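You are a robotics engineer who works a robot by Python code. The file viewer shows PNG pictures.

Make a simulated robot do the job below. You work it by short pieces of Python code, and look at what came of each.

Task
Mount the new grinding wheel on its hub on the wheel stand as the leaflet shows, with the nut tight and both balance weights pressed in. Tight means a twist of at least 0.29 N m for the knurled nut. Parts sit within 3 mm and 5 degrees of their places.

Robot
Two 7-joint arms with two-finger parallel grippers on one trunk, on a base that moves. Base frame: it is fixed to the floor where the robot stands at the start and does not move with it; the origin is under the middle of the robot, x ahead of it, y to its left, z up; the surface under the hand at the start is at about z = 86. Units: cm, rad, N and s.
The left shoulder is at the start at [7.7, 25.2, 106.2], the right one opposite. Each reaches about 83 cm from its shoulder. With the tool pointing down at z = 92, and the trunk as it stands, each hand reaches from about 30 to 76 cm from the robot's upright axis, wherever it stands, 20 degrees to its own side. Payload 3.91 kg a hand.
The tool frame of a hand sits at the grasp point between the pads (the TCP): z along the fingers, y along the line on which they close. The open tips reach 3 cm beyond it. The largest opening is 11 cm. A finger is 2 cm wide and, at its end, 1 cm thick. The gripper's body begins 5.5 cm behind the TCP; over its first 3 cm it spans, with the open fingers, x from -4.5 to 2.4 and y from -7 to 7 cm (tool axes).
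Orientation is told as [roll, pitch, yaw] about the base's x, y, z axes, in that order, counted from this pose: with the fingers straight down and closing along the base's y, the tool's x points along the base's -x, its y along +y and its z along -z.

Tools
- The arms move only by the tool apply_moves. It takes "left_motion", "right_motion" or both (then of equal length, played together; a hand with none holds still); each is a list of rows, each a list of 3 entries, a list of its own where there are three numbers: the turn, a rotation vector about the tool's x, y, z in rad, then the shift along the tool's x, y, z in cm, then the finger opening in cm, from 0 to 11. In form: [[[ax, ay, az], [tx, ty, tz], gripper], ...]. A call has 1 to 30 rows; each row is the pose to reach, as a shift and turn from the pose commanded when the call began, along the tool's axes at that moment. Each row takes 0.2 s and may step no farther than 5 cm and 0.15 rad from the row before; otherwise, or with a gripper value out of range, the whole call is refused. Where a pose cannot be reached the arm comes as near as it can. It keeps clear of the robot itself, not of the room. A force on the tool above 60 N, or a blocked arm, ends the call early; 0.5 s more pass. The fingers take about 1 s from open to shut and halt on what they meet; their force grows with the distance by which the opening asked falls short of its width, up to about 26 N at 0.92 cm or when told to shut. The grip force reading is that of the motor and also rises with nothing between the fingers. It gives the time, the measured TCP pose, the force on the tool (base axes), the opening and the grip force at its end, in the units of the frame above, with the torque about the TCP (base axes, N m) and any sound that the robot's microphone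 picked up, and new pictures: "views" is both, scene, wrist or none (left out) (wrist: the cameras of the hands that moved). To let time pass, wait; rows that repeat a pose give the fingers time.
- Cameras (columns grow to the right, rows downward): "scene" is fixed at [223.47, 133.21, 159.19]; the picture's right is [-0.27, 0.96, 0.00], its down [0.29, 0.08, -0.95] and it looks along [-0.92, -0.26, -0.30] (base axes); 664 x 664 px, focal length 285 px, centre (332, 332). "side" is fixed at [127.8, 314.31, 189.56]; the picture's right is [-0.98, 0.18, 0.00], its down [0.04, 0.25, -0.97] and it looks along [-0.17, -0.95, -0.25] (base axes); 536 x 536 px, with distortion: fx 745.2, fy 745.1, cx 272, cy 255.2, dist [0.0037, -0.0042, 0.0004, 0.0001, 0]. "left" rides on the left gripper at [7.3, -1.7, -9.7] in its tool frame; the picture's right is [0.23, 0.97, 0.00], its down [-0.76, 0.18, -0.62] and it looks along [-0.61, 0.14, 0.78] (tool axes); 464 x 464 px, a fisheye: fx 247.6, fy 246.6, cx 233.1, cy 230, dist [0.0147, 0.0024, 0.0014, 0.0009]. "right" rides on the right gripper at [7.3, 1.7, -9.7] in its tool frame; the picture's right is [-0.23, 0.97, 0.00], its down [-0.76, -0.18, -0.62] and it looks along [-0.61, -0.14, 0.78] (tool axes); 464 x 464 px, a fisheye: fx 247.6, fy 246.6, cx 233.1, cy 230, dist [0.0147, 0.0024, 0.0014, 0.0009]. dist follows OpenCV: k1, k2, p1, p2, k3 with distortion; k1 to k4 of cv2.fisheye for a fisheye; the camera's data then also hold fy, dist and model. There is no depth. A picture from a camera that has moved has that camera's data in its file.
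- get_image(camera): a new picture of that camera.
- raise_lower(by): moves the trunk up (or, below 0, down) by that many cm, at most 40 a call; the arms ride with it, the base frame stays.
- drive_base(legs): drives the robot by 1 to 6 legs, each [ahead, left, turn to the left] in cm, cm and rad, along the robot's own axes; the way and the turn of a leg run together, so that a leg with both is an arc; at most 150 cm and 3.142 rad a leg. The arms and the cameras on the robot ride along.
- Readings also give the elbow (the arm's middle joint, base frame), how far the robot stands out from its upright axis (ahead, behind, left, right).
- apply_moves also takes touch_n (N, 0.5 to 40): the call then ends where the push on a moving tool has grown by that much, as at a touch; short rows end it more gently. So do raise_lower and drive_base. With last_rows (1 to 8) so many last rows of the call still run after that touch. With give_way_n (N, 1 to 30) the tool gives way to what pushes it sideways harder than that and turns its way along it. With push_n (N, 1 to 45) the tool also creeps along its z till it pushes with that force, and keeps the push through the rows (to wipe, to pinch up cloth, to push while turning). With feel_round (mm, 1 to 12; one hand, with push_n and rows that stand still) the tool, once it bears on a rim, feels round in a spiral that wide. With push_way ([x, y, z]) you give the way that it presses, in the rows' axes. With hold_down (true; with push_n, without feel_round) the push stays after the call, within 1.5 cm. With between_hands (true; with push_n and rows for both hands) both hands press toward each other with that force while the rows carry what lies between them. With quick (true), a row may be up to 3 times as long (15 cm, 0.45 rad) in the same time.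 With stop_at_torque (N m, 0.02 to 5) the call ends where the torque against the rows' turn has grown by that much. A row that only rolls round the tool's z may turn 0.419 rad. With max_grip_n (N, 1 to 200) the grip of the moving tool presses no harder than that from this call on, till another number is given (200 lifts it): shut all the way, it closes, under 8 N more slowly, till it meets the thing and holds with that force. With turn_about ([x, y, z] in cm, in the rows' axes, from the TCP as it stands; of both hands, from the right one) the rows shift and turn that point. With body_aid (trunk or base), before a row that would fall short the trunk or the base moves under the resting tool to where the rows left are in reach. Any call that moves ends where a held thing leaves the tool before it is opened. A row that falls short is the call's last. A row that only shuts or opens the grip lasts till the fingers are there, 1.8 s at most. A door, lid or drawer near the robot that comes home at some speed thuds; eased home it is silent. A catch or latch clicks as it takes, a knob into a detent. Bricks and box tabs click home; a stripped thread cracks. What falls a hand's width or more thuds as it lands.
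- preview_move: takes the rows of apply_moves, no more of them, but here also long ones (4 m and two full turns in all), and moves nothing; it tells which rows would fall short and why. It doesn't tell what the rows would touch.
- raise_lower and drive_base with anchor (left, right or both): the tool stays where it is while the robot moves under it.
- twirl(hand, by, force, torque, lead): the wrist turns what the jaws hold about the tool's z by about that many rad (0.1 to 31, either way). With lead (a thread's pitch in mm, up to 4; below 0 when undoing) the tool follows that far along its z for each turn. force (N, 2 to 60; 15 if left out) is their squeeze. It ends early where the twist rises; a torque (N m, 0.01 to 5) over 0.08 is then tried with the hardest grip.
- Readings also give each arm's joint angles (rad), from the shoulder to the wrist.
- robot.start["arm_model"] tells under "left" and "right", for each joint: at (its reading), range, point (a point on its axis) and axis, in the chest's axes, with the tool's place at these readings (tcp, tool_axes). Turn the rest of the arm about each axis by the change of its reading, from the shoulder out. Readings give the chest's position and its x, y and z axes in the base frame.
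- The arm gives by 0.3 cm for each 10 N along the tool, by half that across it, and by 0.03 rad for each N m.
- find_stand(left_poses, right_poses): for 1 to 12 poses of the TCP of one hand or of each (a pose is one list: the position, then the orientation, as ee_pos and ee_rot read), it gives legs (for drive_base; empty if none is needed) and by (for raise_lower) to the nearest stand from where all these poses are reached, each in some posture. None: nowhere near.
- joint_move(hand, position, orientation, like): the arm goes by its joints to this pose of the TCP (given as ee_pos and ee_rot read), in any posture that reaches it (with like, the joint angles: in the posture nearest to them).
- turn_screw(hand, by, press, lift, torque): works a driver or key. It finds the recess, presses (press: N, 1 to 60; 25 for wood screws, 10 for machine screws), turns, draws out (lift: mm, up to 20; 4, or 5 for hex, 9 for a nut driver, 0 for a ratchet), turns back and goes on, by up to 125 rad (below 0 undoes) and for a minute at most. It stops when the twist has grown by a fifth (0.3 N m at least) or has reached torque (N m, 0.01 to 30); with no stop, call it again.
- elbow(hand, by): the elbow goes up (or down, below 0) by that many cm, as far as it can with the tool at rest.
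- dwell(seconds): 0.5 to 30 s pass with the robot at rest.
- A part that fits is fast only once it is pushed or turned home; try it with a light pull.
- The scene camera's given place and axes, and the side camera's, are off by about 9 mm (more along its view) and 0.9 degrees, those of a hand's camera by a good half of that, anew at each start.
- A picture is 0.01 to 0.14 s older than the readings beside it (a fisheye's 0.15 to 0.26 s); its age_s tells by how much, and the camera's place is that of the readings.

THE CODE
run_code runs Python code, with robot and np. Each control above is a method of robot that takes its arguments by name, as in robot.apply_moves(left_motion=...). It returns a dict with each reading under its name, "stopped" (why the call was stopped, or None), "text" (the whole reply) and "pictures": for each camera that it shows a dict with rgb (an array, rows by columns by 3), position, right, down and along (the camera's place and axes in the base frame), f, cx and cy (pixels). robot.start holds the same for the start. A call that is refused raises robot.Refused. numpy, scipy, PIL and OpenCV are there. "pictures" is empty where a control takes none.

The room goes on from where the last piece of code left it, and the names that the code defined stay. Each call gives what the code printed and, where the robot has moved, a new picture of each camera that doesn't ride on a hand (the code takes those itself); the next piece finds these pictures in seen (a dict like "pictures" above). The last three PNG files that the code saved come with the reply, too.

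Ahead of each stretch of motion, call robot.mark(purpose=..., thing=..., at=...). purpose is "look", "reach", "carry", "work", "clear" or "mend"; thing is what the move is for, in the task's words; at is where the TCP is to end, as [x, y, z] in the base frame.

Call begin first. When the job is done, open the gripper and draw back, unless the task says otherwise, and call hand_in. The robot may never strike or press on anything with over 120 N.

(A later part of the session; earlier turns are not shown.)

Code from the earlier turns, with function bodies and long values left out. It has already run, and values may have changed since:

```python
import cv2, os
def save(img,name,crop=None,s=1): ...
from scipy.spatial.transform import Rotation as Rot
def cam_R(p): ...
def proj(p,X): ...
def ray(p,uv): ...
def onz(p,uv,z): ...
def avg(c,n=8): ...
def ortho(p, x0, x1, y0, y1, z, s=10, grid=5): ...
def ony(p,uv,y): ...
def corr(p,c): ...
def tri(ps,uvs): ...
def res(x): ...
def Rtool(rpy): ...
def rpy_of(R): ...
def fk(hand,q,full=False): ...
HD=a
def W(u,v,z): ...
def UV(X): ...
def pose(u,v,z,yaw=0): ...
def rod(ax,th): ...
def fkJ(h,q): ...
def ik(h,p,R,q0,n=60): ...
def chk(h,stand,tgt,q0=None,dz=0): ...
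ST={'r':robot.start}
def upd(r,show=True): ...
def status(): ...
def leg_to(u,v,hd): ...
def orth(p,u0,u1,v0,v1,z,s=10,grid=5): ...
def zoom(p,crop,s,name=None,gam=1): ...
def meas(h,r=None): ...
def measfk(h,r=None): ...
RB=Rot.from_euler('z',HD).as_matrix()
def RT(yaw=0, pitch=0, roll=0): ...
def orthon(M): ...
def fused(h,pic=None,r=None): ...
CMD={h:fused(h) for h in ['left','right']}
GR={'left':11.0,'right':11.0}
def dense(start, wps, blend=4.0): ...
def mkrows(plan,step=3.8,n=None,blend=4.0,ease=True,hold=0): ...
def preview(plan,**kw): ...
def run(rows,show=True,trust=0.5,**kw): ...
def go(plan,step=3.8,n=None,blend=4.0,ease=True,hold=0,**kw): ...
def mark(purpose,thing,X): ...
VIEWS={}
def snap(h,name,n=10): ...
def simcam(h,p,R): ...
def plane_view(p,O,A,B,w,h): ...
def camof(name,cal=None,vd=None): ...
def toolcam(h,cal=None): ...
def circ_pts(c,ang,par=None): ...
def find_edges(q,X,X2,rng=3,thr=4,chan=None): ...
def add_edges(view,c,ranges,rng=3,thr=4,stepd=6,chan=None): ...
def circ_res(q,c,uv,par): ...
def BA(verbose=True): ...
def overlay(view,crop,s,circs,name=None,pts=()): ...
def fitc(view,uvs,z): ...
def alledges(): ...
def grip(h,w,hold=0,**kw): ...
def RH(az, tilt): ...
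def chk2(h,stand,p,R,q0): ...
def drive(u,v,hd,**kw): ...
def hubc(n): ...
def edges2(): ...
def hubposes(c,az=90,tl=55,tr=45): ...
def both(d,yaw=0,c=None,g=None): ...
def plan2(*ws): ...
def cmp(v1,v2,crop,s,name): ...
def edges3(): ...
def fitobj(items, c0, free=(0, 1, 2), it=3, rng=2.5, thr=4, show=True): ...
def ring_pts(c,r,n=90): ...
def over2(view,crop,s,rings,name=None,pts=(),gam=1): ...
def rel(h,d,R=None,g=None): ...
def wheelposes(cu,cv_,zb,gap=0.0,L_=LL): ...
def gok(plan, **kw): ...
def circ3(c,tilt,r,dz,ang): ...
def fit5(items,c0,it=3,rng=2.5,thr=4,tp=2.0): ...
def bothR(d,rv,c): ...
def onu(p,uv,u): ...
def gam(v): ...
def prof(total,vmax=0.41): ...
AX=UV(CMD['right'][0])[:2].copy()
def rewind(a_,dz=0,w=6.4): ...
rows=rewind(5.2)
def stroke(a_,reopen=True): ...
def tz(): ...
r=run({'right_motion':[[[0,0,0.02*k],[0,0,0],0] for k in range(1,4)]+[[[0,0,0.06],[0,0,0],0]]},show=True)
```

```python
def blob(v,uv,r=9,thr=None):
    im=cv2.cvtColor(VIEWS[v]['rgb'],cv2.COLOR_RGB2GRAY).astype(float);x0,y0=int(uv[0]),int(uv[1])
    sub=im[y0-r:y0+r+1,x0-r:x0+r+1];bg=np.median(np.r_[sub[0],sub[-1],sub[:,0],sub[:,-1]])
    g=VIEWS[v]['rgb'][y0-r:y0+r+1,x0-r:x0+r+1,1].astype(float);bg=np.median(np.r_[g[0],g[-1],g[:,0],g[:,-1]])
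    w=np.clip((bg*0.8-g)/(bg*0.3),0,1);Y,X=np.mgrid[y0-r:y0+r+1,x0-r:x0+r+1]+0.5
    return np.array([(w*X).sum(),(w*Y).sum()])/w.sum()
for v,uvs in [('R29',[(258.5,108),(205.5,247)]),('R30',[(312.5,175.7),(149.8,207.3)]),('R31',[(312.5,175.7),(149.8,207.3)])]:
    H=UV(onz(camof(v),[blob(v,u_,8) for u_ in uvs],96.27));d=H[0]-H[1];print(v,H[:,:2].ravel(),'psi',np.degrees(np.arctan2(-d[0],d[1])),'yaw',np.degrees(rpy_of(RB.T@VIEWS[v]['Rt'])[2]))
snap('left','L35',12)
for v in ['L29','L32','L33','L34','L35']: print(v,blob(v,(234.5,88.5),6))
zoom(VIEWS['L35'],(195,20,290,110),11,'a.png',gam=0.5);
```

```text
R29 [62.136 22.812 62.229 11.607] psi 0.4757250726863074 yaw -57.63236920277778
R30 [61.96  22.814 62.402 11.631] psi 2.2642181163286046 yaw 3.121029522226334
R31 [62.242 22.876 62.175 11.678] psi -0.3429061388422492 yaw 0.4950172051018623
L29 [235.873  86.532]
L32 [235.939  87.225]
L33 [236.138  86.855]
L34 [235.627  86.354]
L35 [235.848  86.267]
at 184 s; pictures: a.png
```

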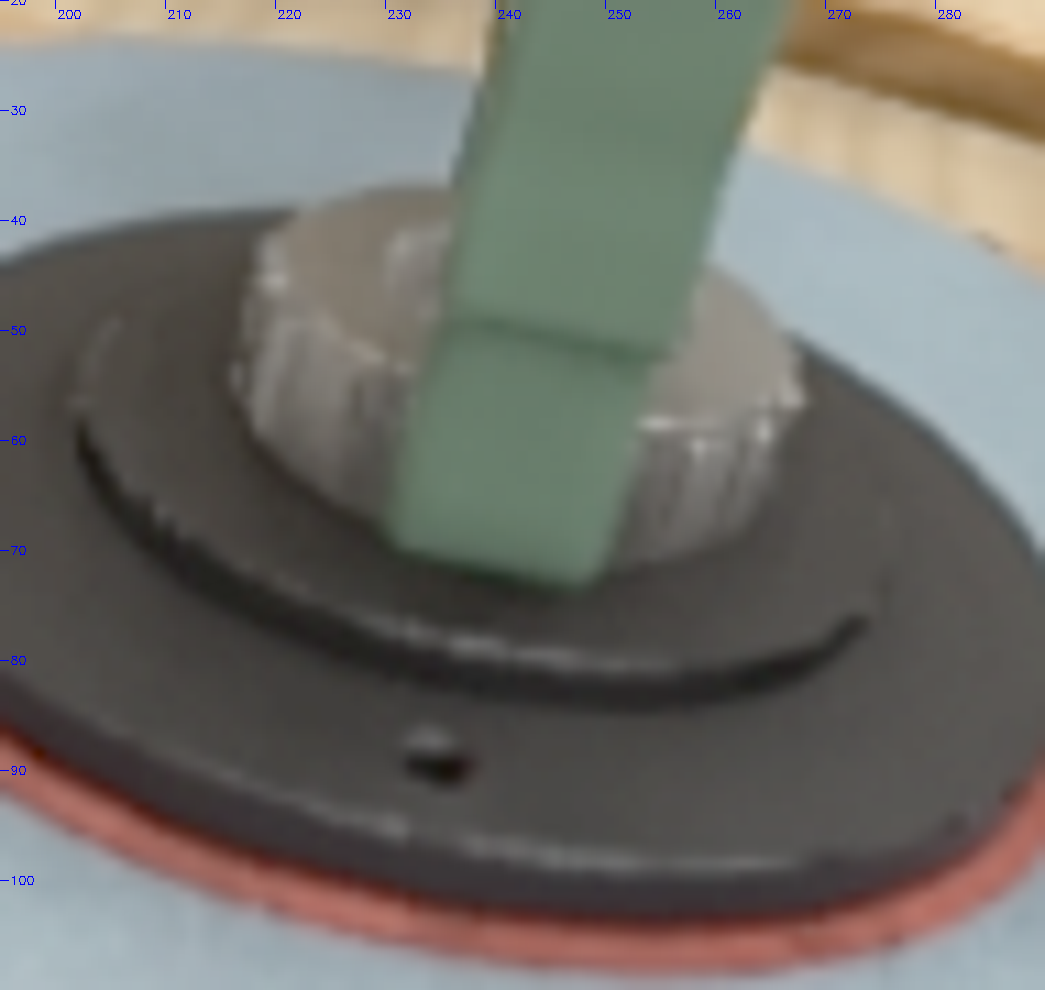

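```python
r=run({'right_motion':[[[0,0,0.008],[0,0,0],0],[[0,0,0.016],[0,0,0],0],[[0,0,0.016],[0,0,0],0],[[0,0,0.016],[0,0,0],0]]})
print(r['text'].split('\n')[-3:])
snap('right','R32',8);snap('left','L36',8)
cmp('R31','R32',(120,70,340,270),4.5,'a.png')
```

```text
t 184.9 stopped: None
  left uvz [ 62.006  40.115 100.88 ] rpy [ 0.057 59.989 90.08 ] w 10.87 gf 0.1 F [-0.173  0.374 -0.1  ] T [ 0.027 -0.017  0.01 ] q [ 1.745  1.035 -0.951  2.243 -0.993  1.009 -0.62 ]
  right uvz [ 62.14   17.191 100.35 ] rpy [-0.286  0.172  0.183] w 5.38 gf 25.6 F [ 4.325  0.526 -0.1  ] T [-0.011 -0.034  0.32 ] q [ 2.648  0.628 -1.637  2.215  2.046 -1.518  1.684]
  base uv [24.942 24.404] hd 7.2 chest z 106.97
  > right joints allow a turn about the tool's z of: [1.396, -4.887]
   right fused [ 62.15   17.174 100.402] minus aim [-0.045 -0.015 -0.015] rot deg [ 0.028 -0.114  0.981]
['stands out: [46.3, 31.2, 60.0, 48.7]', 'chest position: [39.98, -0.11, 106.97]', 'chest axes: [[0.7188, -0.441, -0.5375], [0.5229, 0.8524, 0.0], [0.4581, -0.2811, 0.8433]]']
at 185 s; pictures: scene, side, a.png
```

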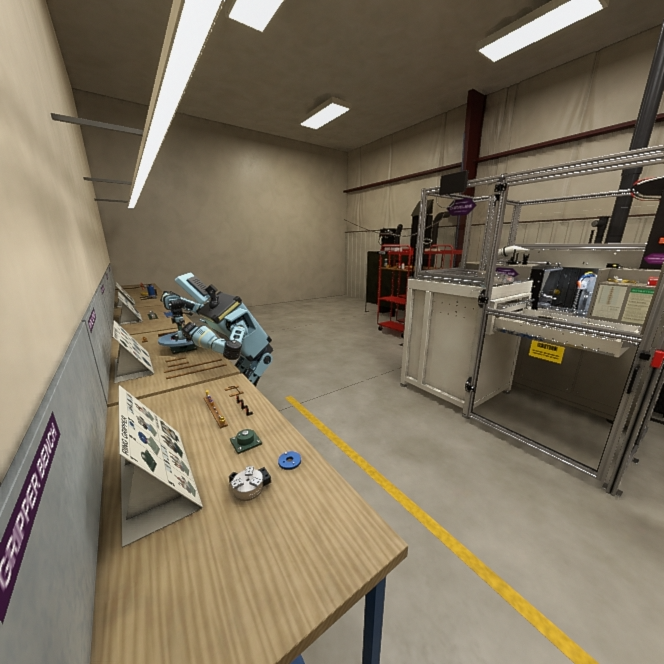

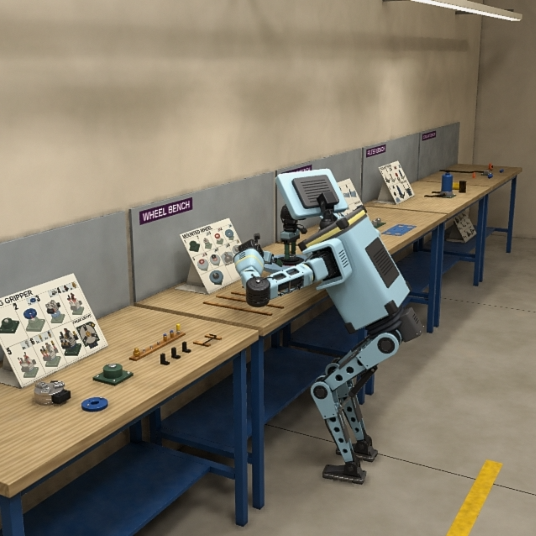

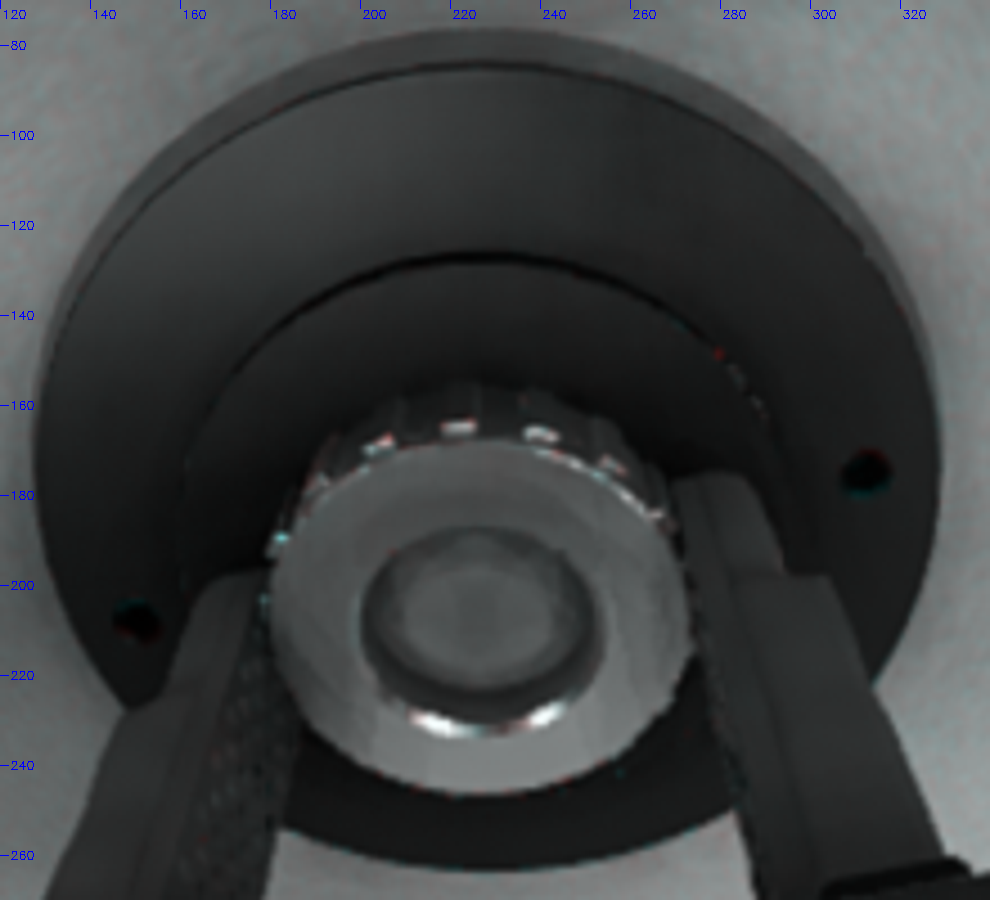

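```python
for i in range(4):
    r=run({'right_motion':[[[0,0,0.03*k],[0,0,0],0] for k in (1,2,3,4,4)]},show=False)
    print(r['t'],'Tz',tz(),'yaw',round(np.degrees(r['right_ee_rot'][2]-HD),1),'w',r['right_grip_width'],UV(np.array(r['right_wrist_force'])),r['stopped'],[l for l in r['text'].split('\n') if 'sound' in l or 'hear' in l])
    if tz()>0.42 or r['stopped']: break
snap('right','R33',8);snap('left','L37',8)
cmp('R32','R33',(120,70,340,270),4.5,'a.png');cmp(gam('L36'),gam('L37'),(195,20,290,110),10,'b.png')
```

```text
186.0 Tz 0.38 yaw -7.0 w 5.38 [2.511 1.505 0.   ] None []
187.1 Tz 0.34 yaw -13.8 w 5.36 [-0.85   2.653  0.3  ] None []
188.4 Tz 0.11 yaw -21.4 w 5.27 [ 2.086  2.832 -0.2  ] None []
189.7 Tz 0.46 yaw -27.3 w 5.19 [-0.426  1.967  0.2  ] None []
at 190 s; pictures: scene, side, a.png, b.png
```

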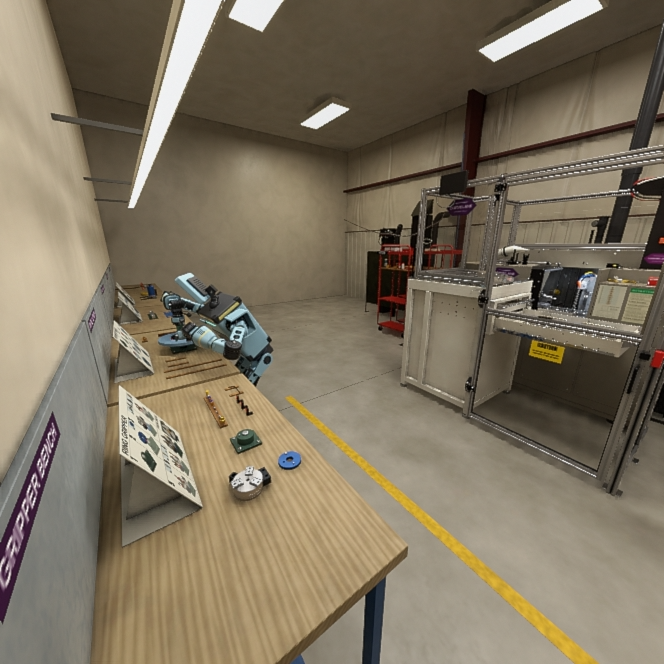

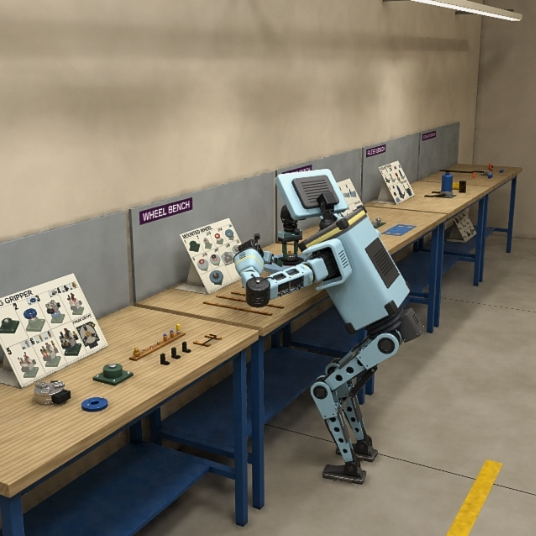

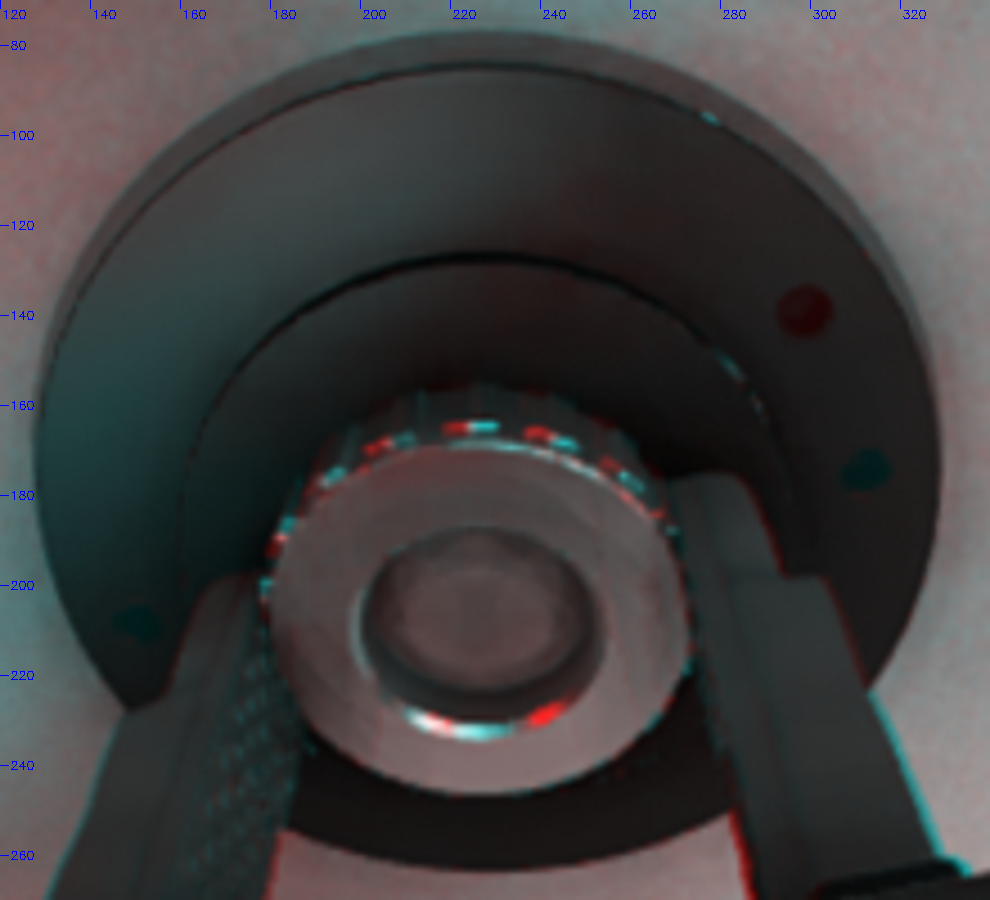

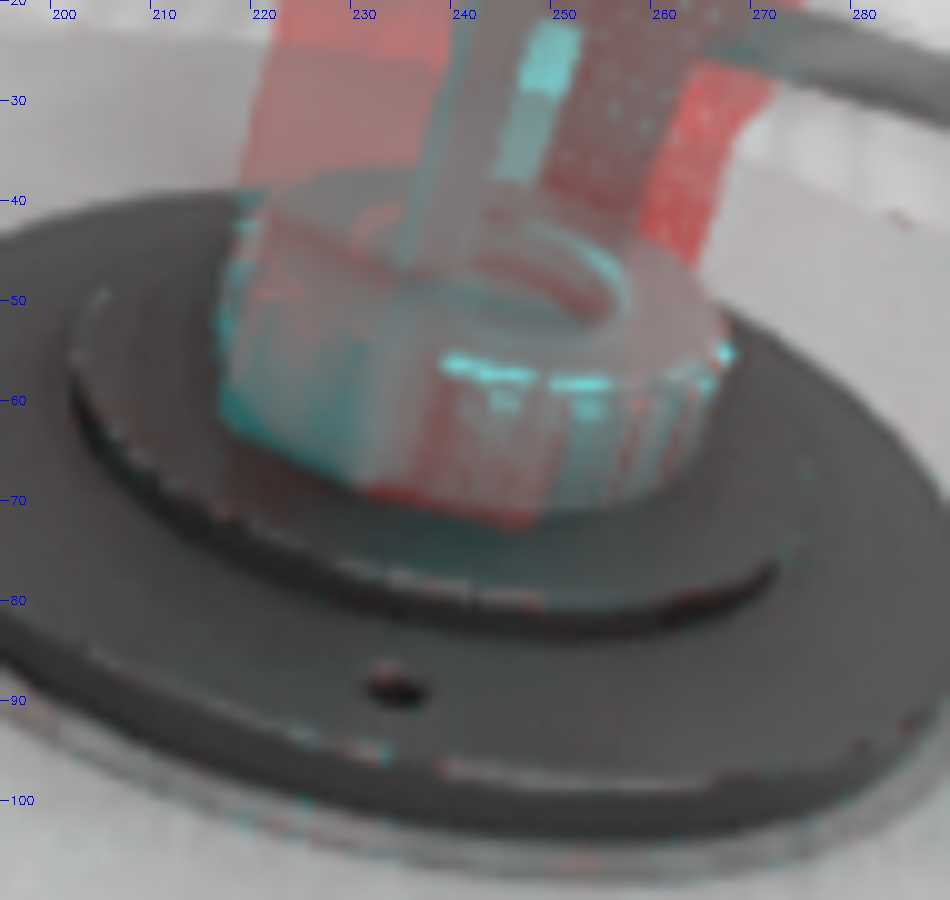

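```python
zoom(VIEWS['R17'],(20,135,145,230),9,'a.png')
a_=zoom(VIEWS['R23'],(45,172,130,232),8);b_=zoom(VIEWS['R13'],(45,240,130,300),8,gam=0.6);save(np.hstack([a_,b_]),'b.png')
for nm,uvs in [('w1',{'R17':(88.8,189.6),'R23':(92.3,205.7),'R0':(159,258.3)}),('w2',{'R17':(45.3,206.3),'R23':(64.7,215.7)})]:
    print(nm,UV(tri([camof(v) for v in uvs],list(uvs.values()))))
```

```text
w1 [ 83.957 -19.561  88.15 ]
w2 [ 83.567 -23.299  89.445]
at 190 s; pictures: a.png, b.png
```

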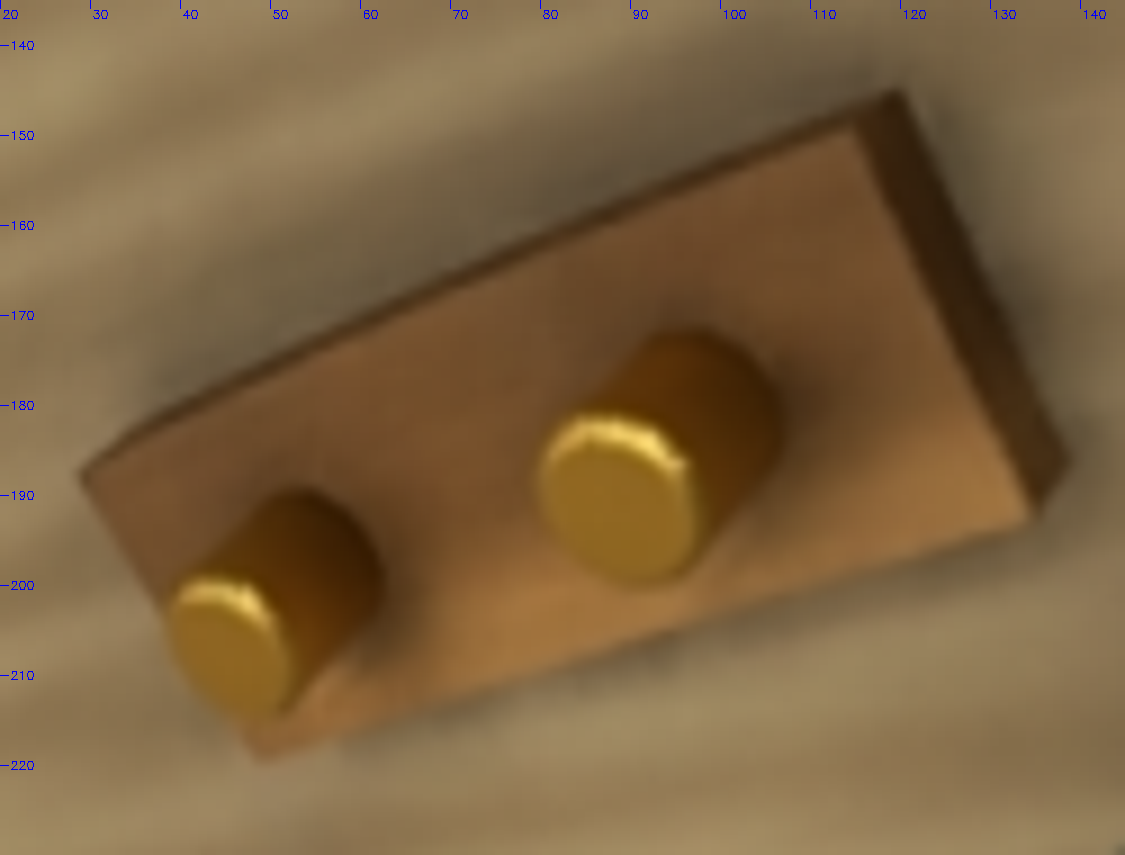

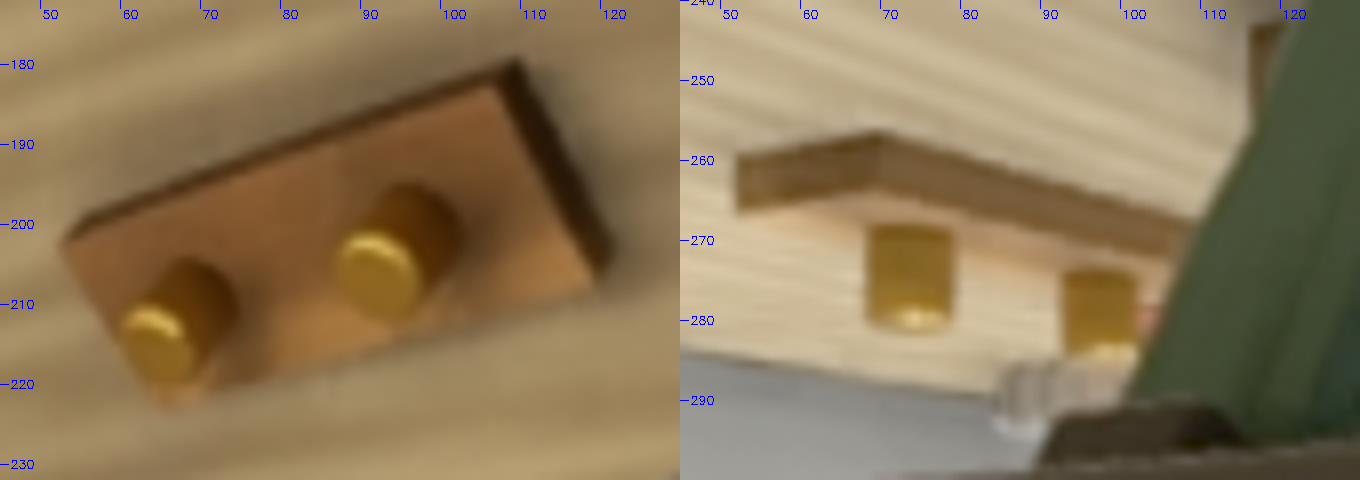

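```python
print(ST['r']['text'])
print(list(VIEWS.keys()))
print(GR, {h:(UV(CMD[h][0])) for h in CMD})
```

```text
t: 189.7
left_ee_pos: [73.45, -7.57, 100.89]
left_ee_rot: [0.002, 1.048, 0.897]
left_wrist_force: [0.5, 0.0, 0.1]
left_wrist_torque: [0.0, -0.05, 0.01]
left_grip_width: 10.87
left_grip_force: 0.2
left_joint angles: [1.749, 1.035, -0.949, 2.243, -0.991, 1.011, -0.616]
left_elbow: [84.38, 34.42, 99.71]
right_ee_pos: [59.12, -25.55, 100.26]
right_ee_rot: [-0.004, 0.005, -1.154]
right_wrist_force: [0.9, 1.8, 0.2]
right_wrist_torque: [0.09, -0.32, 0.46]
right_grip_width: 5.19
right_grip_force: 21.3
right_joint angles: [2.649, 0.63, -1.634, 2.213, 2.051, -1.52, 2.161]
right_elbow: [40.4, -50.4, 119.3]
right joints allow a turn about the tool's z of: [0.873, -5.236]
trunk travel left (down, up): [-31.9, 19.5]
robot x, y, heading: [34.73, 3.39, -0.551]
stands out: [46.3, 31.2, 60.0, 48.7]
chest position: [39.99, -0.08, 106.8]
chest axes: [[0.7182, -0.4407, -0.5385], [0.523, 0.8524, -0.0001], [0.4591, -0.2815, 0.8426]]
['L0', 'L1', 'R0', 'R1', 'side', 'scene', 'L2', 'L3', 'L4', 'L5', 'R2', 'L6', 'L7', 'R3', 'L8', 'R4', 'L9', 'R5', 'L10', 'R6', 'R7', 'R8', 'L11', 'R9', 'L12', 'L13', 'R10', 'L14', 'L15', 'R11', 'L16', 'R12', 'L17', 'R13', 'L18', 'R14', 'L19', 'R15', 'L20', 'R16', 'L21', 'L22', 'R17', 'R18', 'R19', 'R20', 'R21', 'R22', 'side2', 'L23', 'R23', 'L24', 'L23g', 'L24g', 'L25', 'L26', 'L25g', 'L26g', 'L27', 'L27g', 'L28', 'L29', 'R24', 'R25', 'R26', 'L30', 'R26g', 'R27', 'L31', 'R28', 'L32', 'L31g', 'L32g', 'R27g', 'R28g', 'R29', 'L33', 'L33g', 'R30', 'L34', 'L34g', 'R31', 'L35', 'R32', 'L36', 'R33', 'L37', 'L36g', 'L37g']
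{'left': 11.0, 'right': 0} {'left': array([ 61.994,  40.051, 100.93 ]), 'right': array([ 62.139,  17.15 , 100.343])}
at 190 s; pictures: none, as the robot has not moved
```

```python
from PIL import Image
zoom(VIEWS['R17'],(0,120,200,280),5,'a.png')
p=robot.get_image(camera='side')
pic=p['pictures']['side'] if 'pictures' in p else p
Image.fromarray(pic['rgb']).resize((1072,1072)).save('b.png')
p=robot.get_image(camera='right')
pic=p['pictures']['right'] if 'pictures' in p else p
Image.fromarray(pic['rgb']).resize((928,928)).save('c.png')
```

```text
at 190 s; pictures: a.png, b.png, c.png
```

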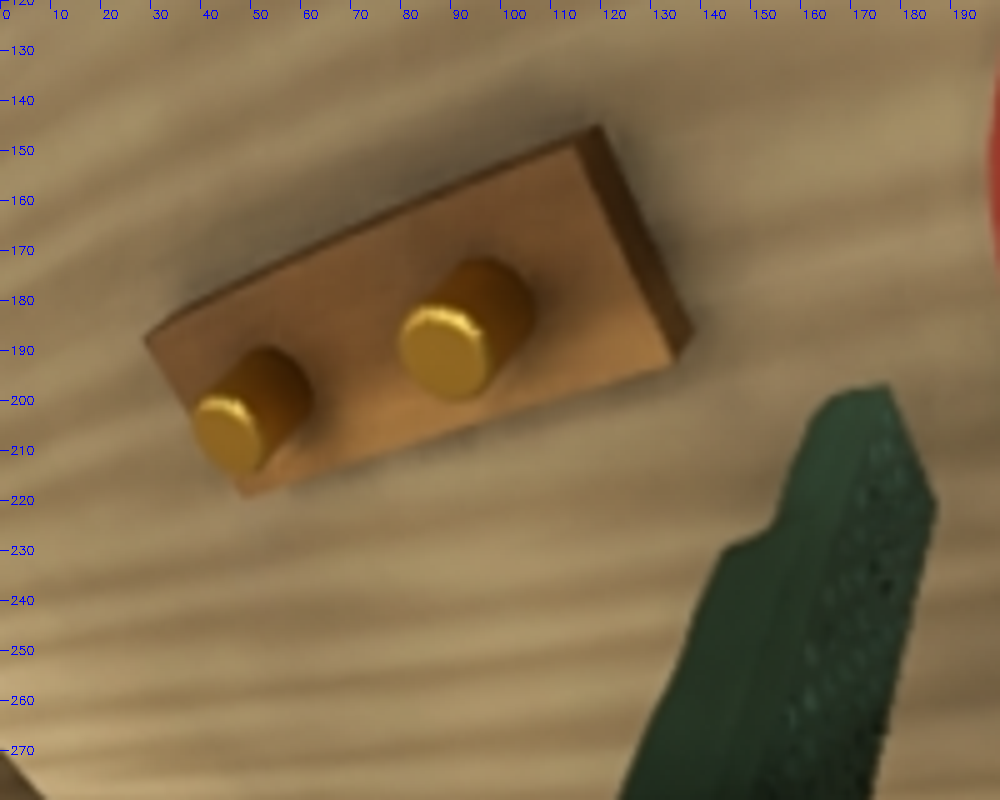

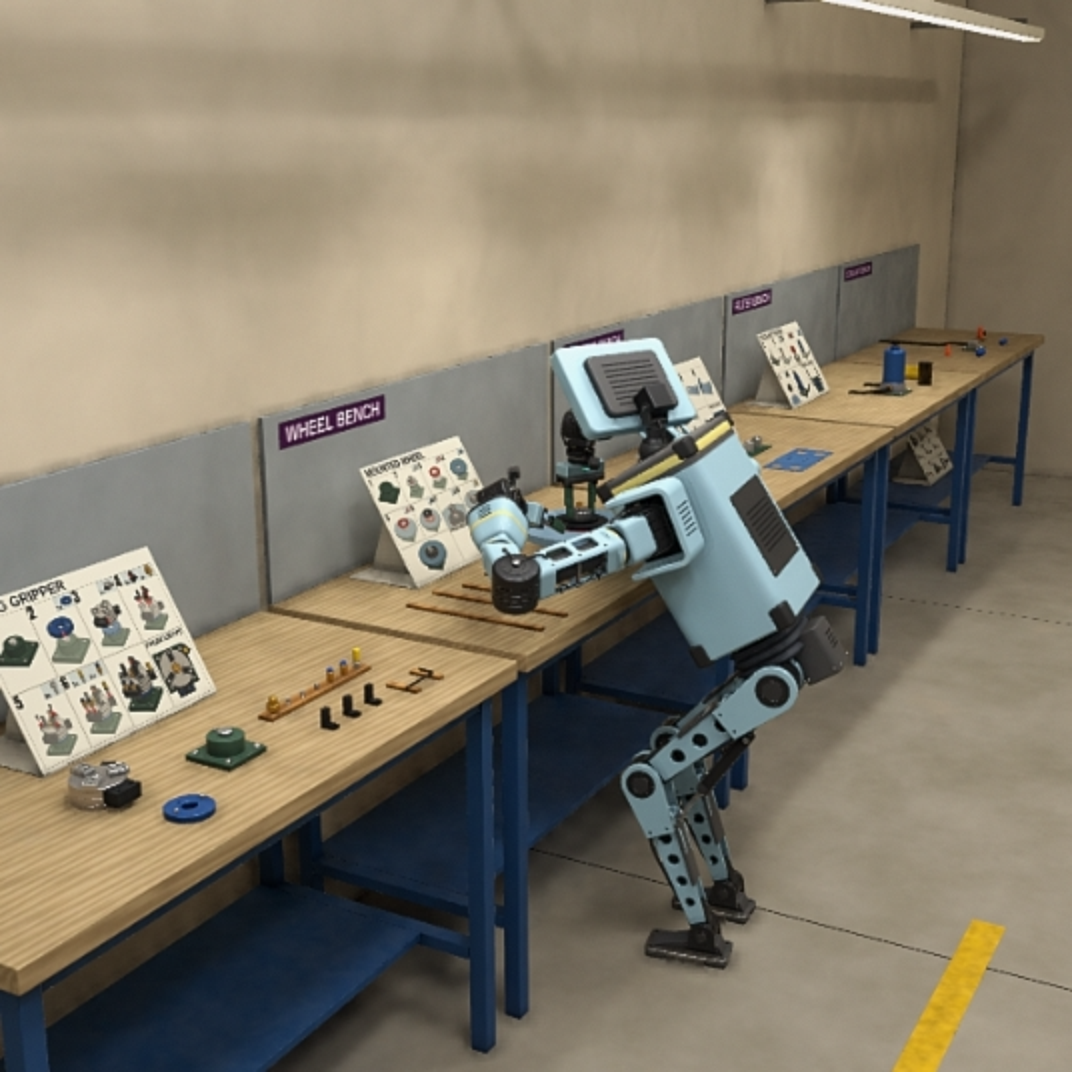

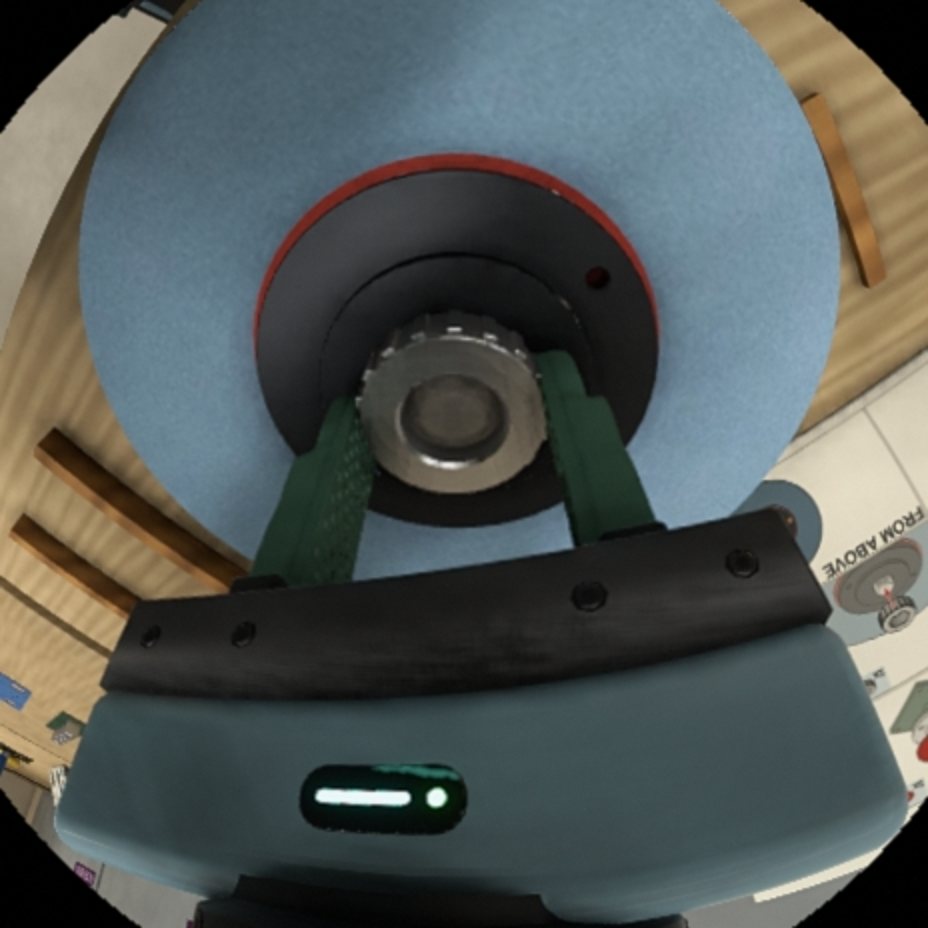

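```python
print(UV(onz(camof('R17'),[[89,191],[45.5,207.3]],88.25)))
CMD['right']=fused('right'); GR['right']=6.8
print(UV(CMD['right'][0]))
plan={'right':[rel('right',(0,0,4.2),g=6.8),(W(83.0,-18.0,98.5),RT(88,0),3.8),(W(84.0,-19.6,93.6),RT(90,0),3.6)]}
rows=mkrows(plan,blend=2.5)
print(len(rows['right_motion']))
for r_ in rows['right_motion']:
    p0,Rs=CMD['right']; print(UV(p0+Rs@np.array(r_[1])), np.round(r_[0],2), round(r_[2],1))
print(robot.preview_move(**rows)['text'])
```

```text
[[ 84.074 -19.662  88.25 ]
 [ 84.051 -24.79   88.25 ]]
[ 62.116  17.143 100.343]
20
[ 62.116  17.143 102.016] [0. 0. 0.] 6.8
[ 62.724  16.121 104.311] [ 0.   -0.   -0.06] 6.7
[ 64.01   13.956 103.995] [ 0.   -0.   -0.18] 6.5
[ 65.297  11.791 103.622] [ 0.   -0.   -0.31] 6.3
[ 66.583   9.626 103.25 ] [ 0.   -0.   -0.43] 6.2
[ 67.87    7.461 102.878] [ 0.   -0.   -0.55] 6.0
[ 69.156   5.296 102.506] [ 0.   -0.   -0.68] 5.8
[ 70.443   3.131 102.133] [ 0.  -0.  -0.8] 5.6
[ 71.729   0.966 101.761] [ 0.   -0.   -0.93] 5.4
[ 73.016  -1.198 101.389] [ 0.   -0.   -1.05] 5.2
[ 74.302  -3.363 101.017] [ 0.   -0.   -1.17] 5.0
[ 75.589  -5.528 100.644] [ 0.  -0.  -1.3] 4.9
[ 76.875  -7.693 100.272] [ 0.   -0.01 -1.42] 4.7
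[78.162 -9.858 99.9  ] [ 0.   -0.01 -1.55] 4.5
[ 79.448 -12.023  99.528] [ 0.   -0.01 -1.67] 4.3
[ 80.734 -14.188  99.156] [ 0.   -0.01 -1.79] 4.1
[ 82.021 -16.352  98.783] [ 0.   -0.01 -1.92] 3.9
[ 83.308 -18.491  96.881] [ 0.   -0.01 -2.02] 3.7
[ 83.787 -19.26   94.641] [ 0.   -0.01 -2.04] 3.6
[ 84.  -19.6  93.6] [ 0.   -0.01 -2.05] 3.6
every row is in reach
at 190 s; pictures: scene, side
```

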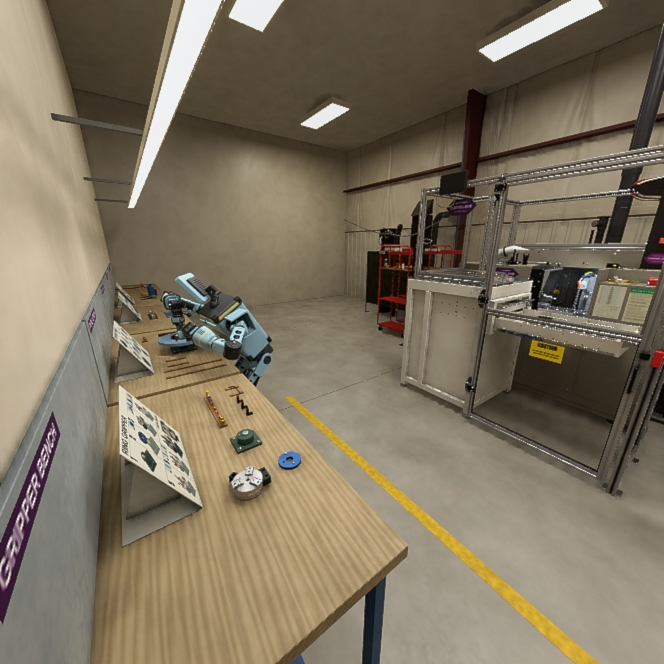

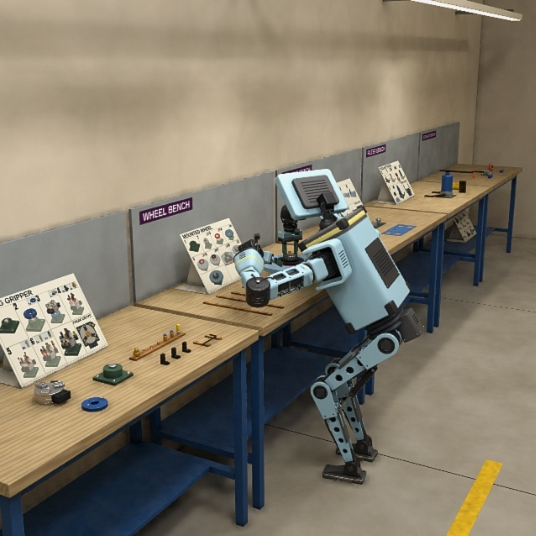

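```python
mark('clear','knurled nut',CMD['right'][0])
grip('right',6.8)
mark('reach','first balance weight',W(84.05,-19.65,93.6))
plan={'right':[rel('right',(0,0,4.4),g=6.8),(W(83.0,-18.0,98.8),RT(88,0),3.8),(W(84.05,-19.65,93.6),RT(90,0),3.6)]}
go(plan,blend=2.5)
snap('right','R34'); snap('left','L38')
save(zoom(VIEWS['R34'],(0,0,464,464),2),'a.png')
zoom(VIEWS['L38'],(140,0,340,140),5,'b.png',gam=0.6)
```

```text
t 190.3 stopped: None
  left uvz [ 61.961  40.092 100.9  ] rpy [-0.057 60.161 90.137] w 10.87 gf 0.1 F [-0.264 -0.469 -0.3  ] T [0.002 0.014 0.02 ] q [ 1.749  1.035 -0.949  2.243 -0.991  1.011 -0.616]
  right uvz [ 62.098  17.131 100.41 ] rpy [ -0.057   0.458 -28.293] w 6.8 gf 0.0 F [0.452 0.235 0.1  ] T [-0.042  0.005  0.   ] q [ 2.653  0.634 -1.634  2.213  2.053 -1.52   2.176]
  base uv [24.934 24.398] hd 7.2 chest z 106.81
  > right joints allow a turn about the tool's z of: [0.873, -5.236]
   right fused [ 62.153  17.1   100.476] minus aim [ 0.037 -0.044  0.133] rot deg [ 0.143 -0.035 -1.039]
t 195.1 stopped: None
  left uvz [ 61.956  40.113 100.9  ] rpy [-0.057 60.161 90.137] w 10.87 gf 0.1 F [ 0.625 -0.139 -0.2  ] T [0.008 0.006 0.03 ] q [ 1.747  1.035 -0.951  2.243 -0.993  1.009 -0.618]
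  right uvz [ 83.522 -19.792  93.52 ] rpy [ 0.229  0.115 89.507] w 3.64 gf 0.0 F [0.435 0.735 0.8  ] T [0.002 0.014 0.   ] q [ 2.248  1.206 -1.511  1.44   1.59  -1.738 -1.199]
  base uv [24.942 24.404] hd 7.2 chest z 106.81
  > right joints allow a turn about the tool's z of: [4.189, -1.745]
   right fused [ 83.538 -19.81   93.662] minus aim [-0.512 -0.16   0.062] rot deg [-0.079  0.161 -0.453]
at 195 s; pictures: scene, side, a.png, b.png
```

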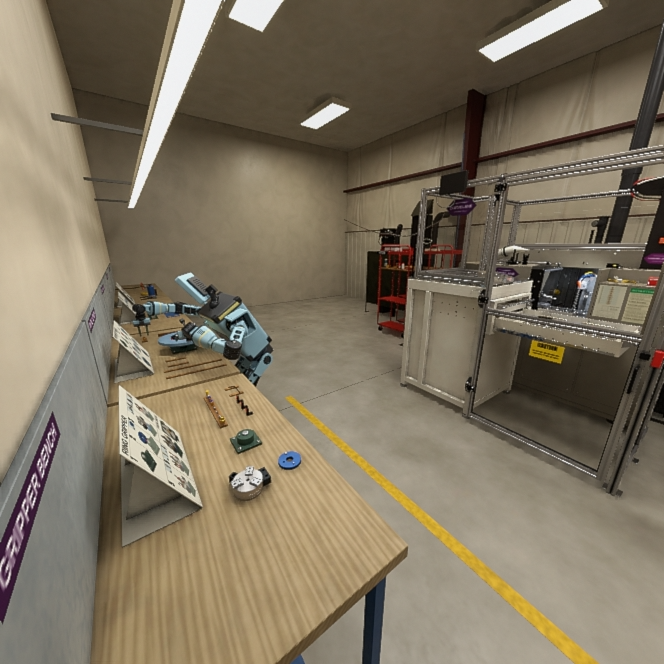

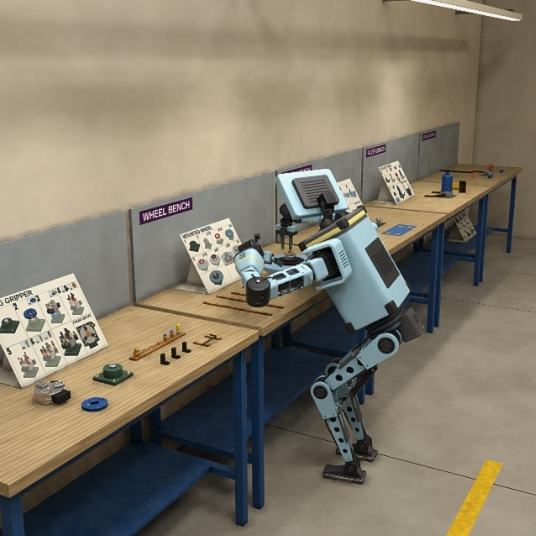

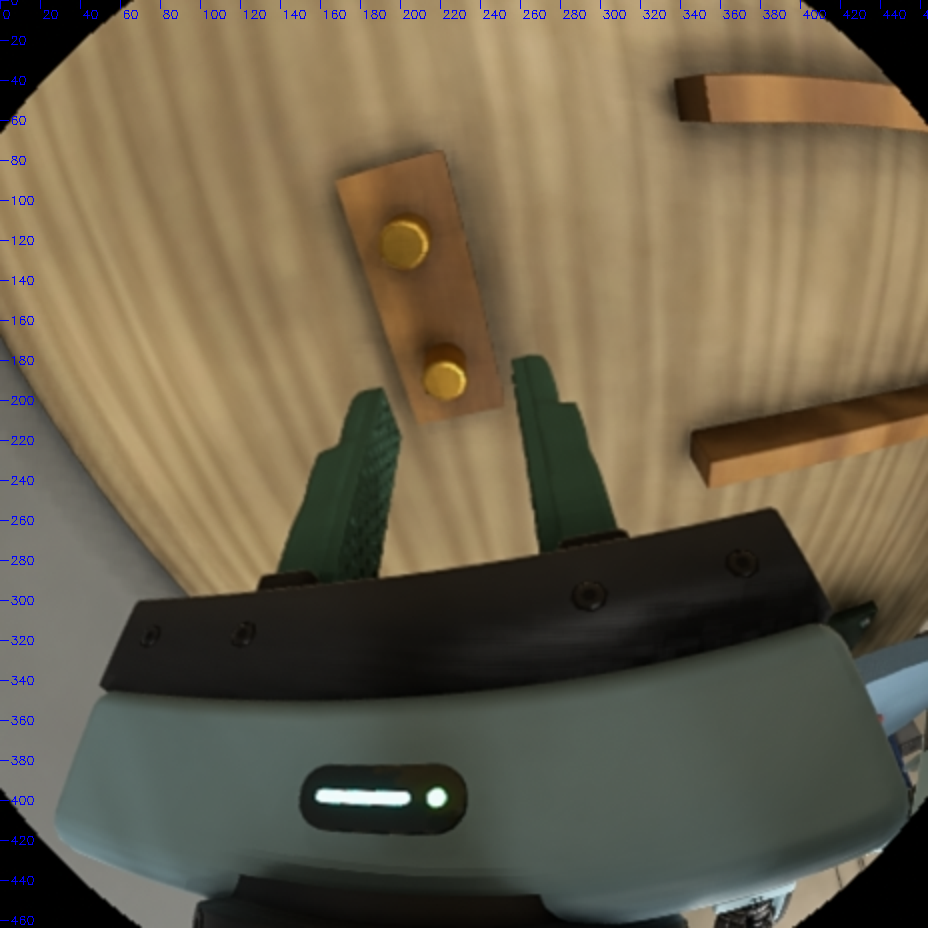

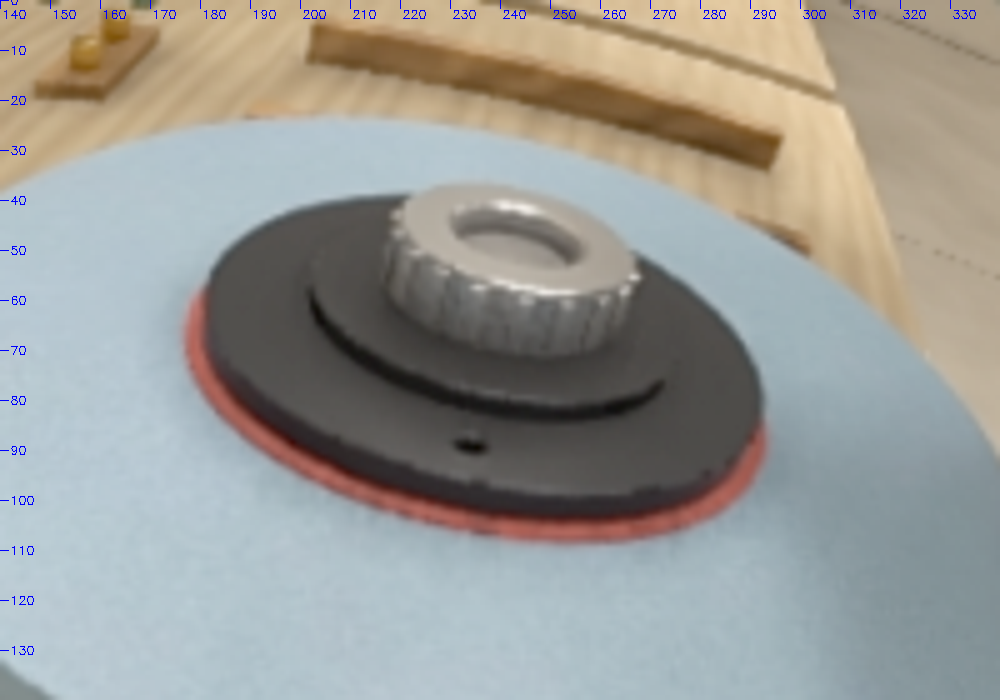

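```python
zoom(VIEWS['R34'],(160,90,270,220),8,'a.png')
for a,b in [((89,191),(222.5,190.3)),((45.5,207.3),(201.7,122.5))]:
    print(tri([camof('R17'),camof('R34')],[a,b]), )
    print(UV(onz(camof('R34'),[b],88.25)))
```

```text
[ 53.277 -67.743  88.546]
[[ 84.018 -19.258  88.25 ]]
[ 50.131 -71.621  88.567]
[[ 84.006 -24.343  88.25 ]]
at 195 s; pictures: a.png
```

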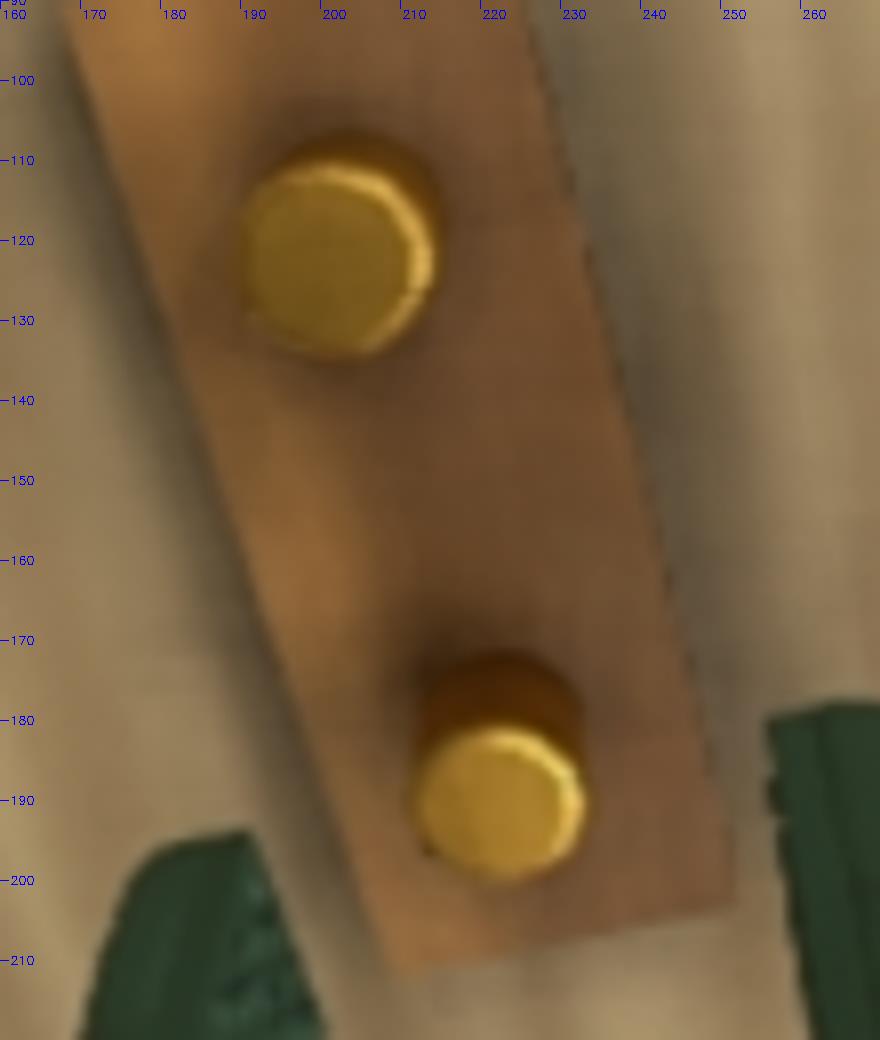

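```python
P1=UV(tri([camof('R17'),camof('R34')],[(89,190.8),(222.5,190.5)]));P2=UV(tri([camof('R17'),camof('R34')],[(45.5,207.0),(201.7,122.5)]));print(P1,P2)
# holder top corners: R17 vs R34
for a,b in [((135,192.3),(251.7,203.3)),((114.8,149.5),(209.7,212.2)),((29,188.5),(168,89.5)),((49,219),(221.5,75))]:
    X=tri([camof('R17'),camof('R34')],[a,b]);print(UV(X),proj(camof('R17'),X)-a,proj(camof('R34'),X)-b)
for a,b in [((135,192.3),(209.7,212.2)),((114.8,149.5),(251.7,203.3)),((49,219),(168,89.5)),((29,188.5),(221.5,75))]:
    X=tri([camof('R17'),camof('R34')],[a,b]);print(UV(X),proj(camof('R17'),X)-a,proj(camof('R34'),X)-b)
rings=[((P1[0],P1[1],88.5),0.72),((P1[0],P1[1],86.9),0.72),((P2[0],P2[1],88.5),0.72),((P2[0],P2[1],86.9),0.72)]
over2('R34',(160,90,270,220),8,rings,'a.png')
over2('R17',(20,140,150,230),8,rings,'b.png')
```

```text
[ 83.963 -19.4    88.55 ] [ 83.939 -24.404  88.552]
[ 83.766 -16.711  87.777] [-12.701 -19.489] [-17.354  11.074]
[ 83.938 -17.152  87.2  ] [ 6.448 23.569] [21.168 -5.928]
[ 83.849 -26.908  87.487] [ 6.094 17.78 ] [26.1   -7.018]
[ 83.73  -26.432  87.61 ] [-12.394 -14.335] [-23.727  14.078]
[ 85.756 -16.922  87.039] [0.098 0.233] [ 0.204 -0.108]
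[ 82.25  -16.924  87.015] [0.254 0.52 ] [ 0.479 -0.179]
[ 85.726 -26.975  86.887] [0.045 0.088] [ 0.128 -0.061]
[ 82.176 -26.888  87.011] [-0.39  -0.606] [-0.97   0.359]
at 195 s; pictures: a.png, b.png
```

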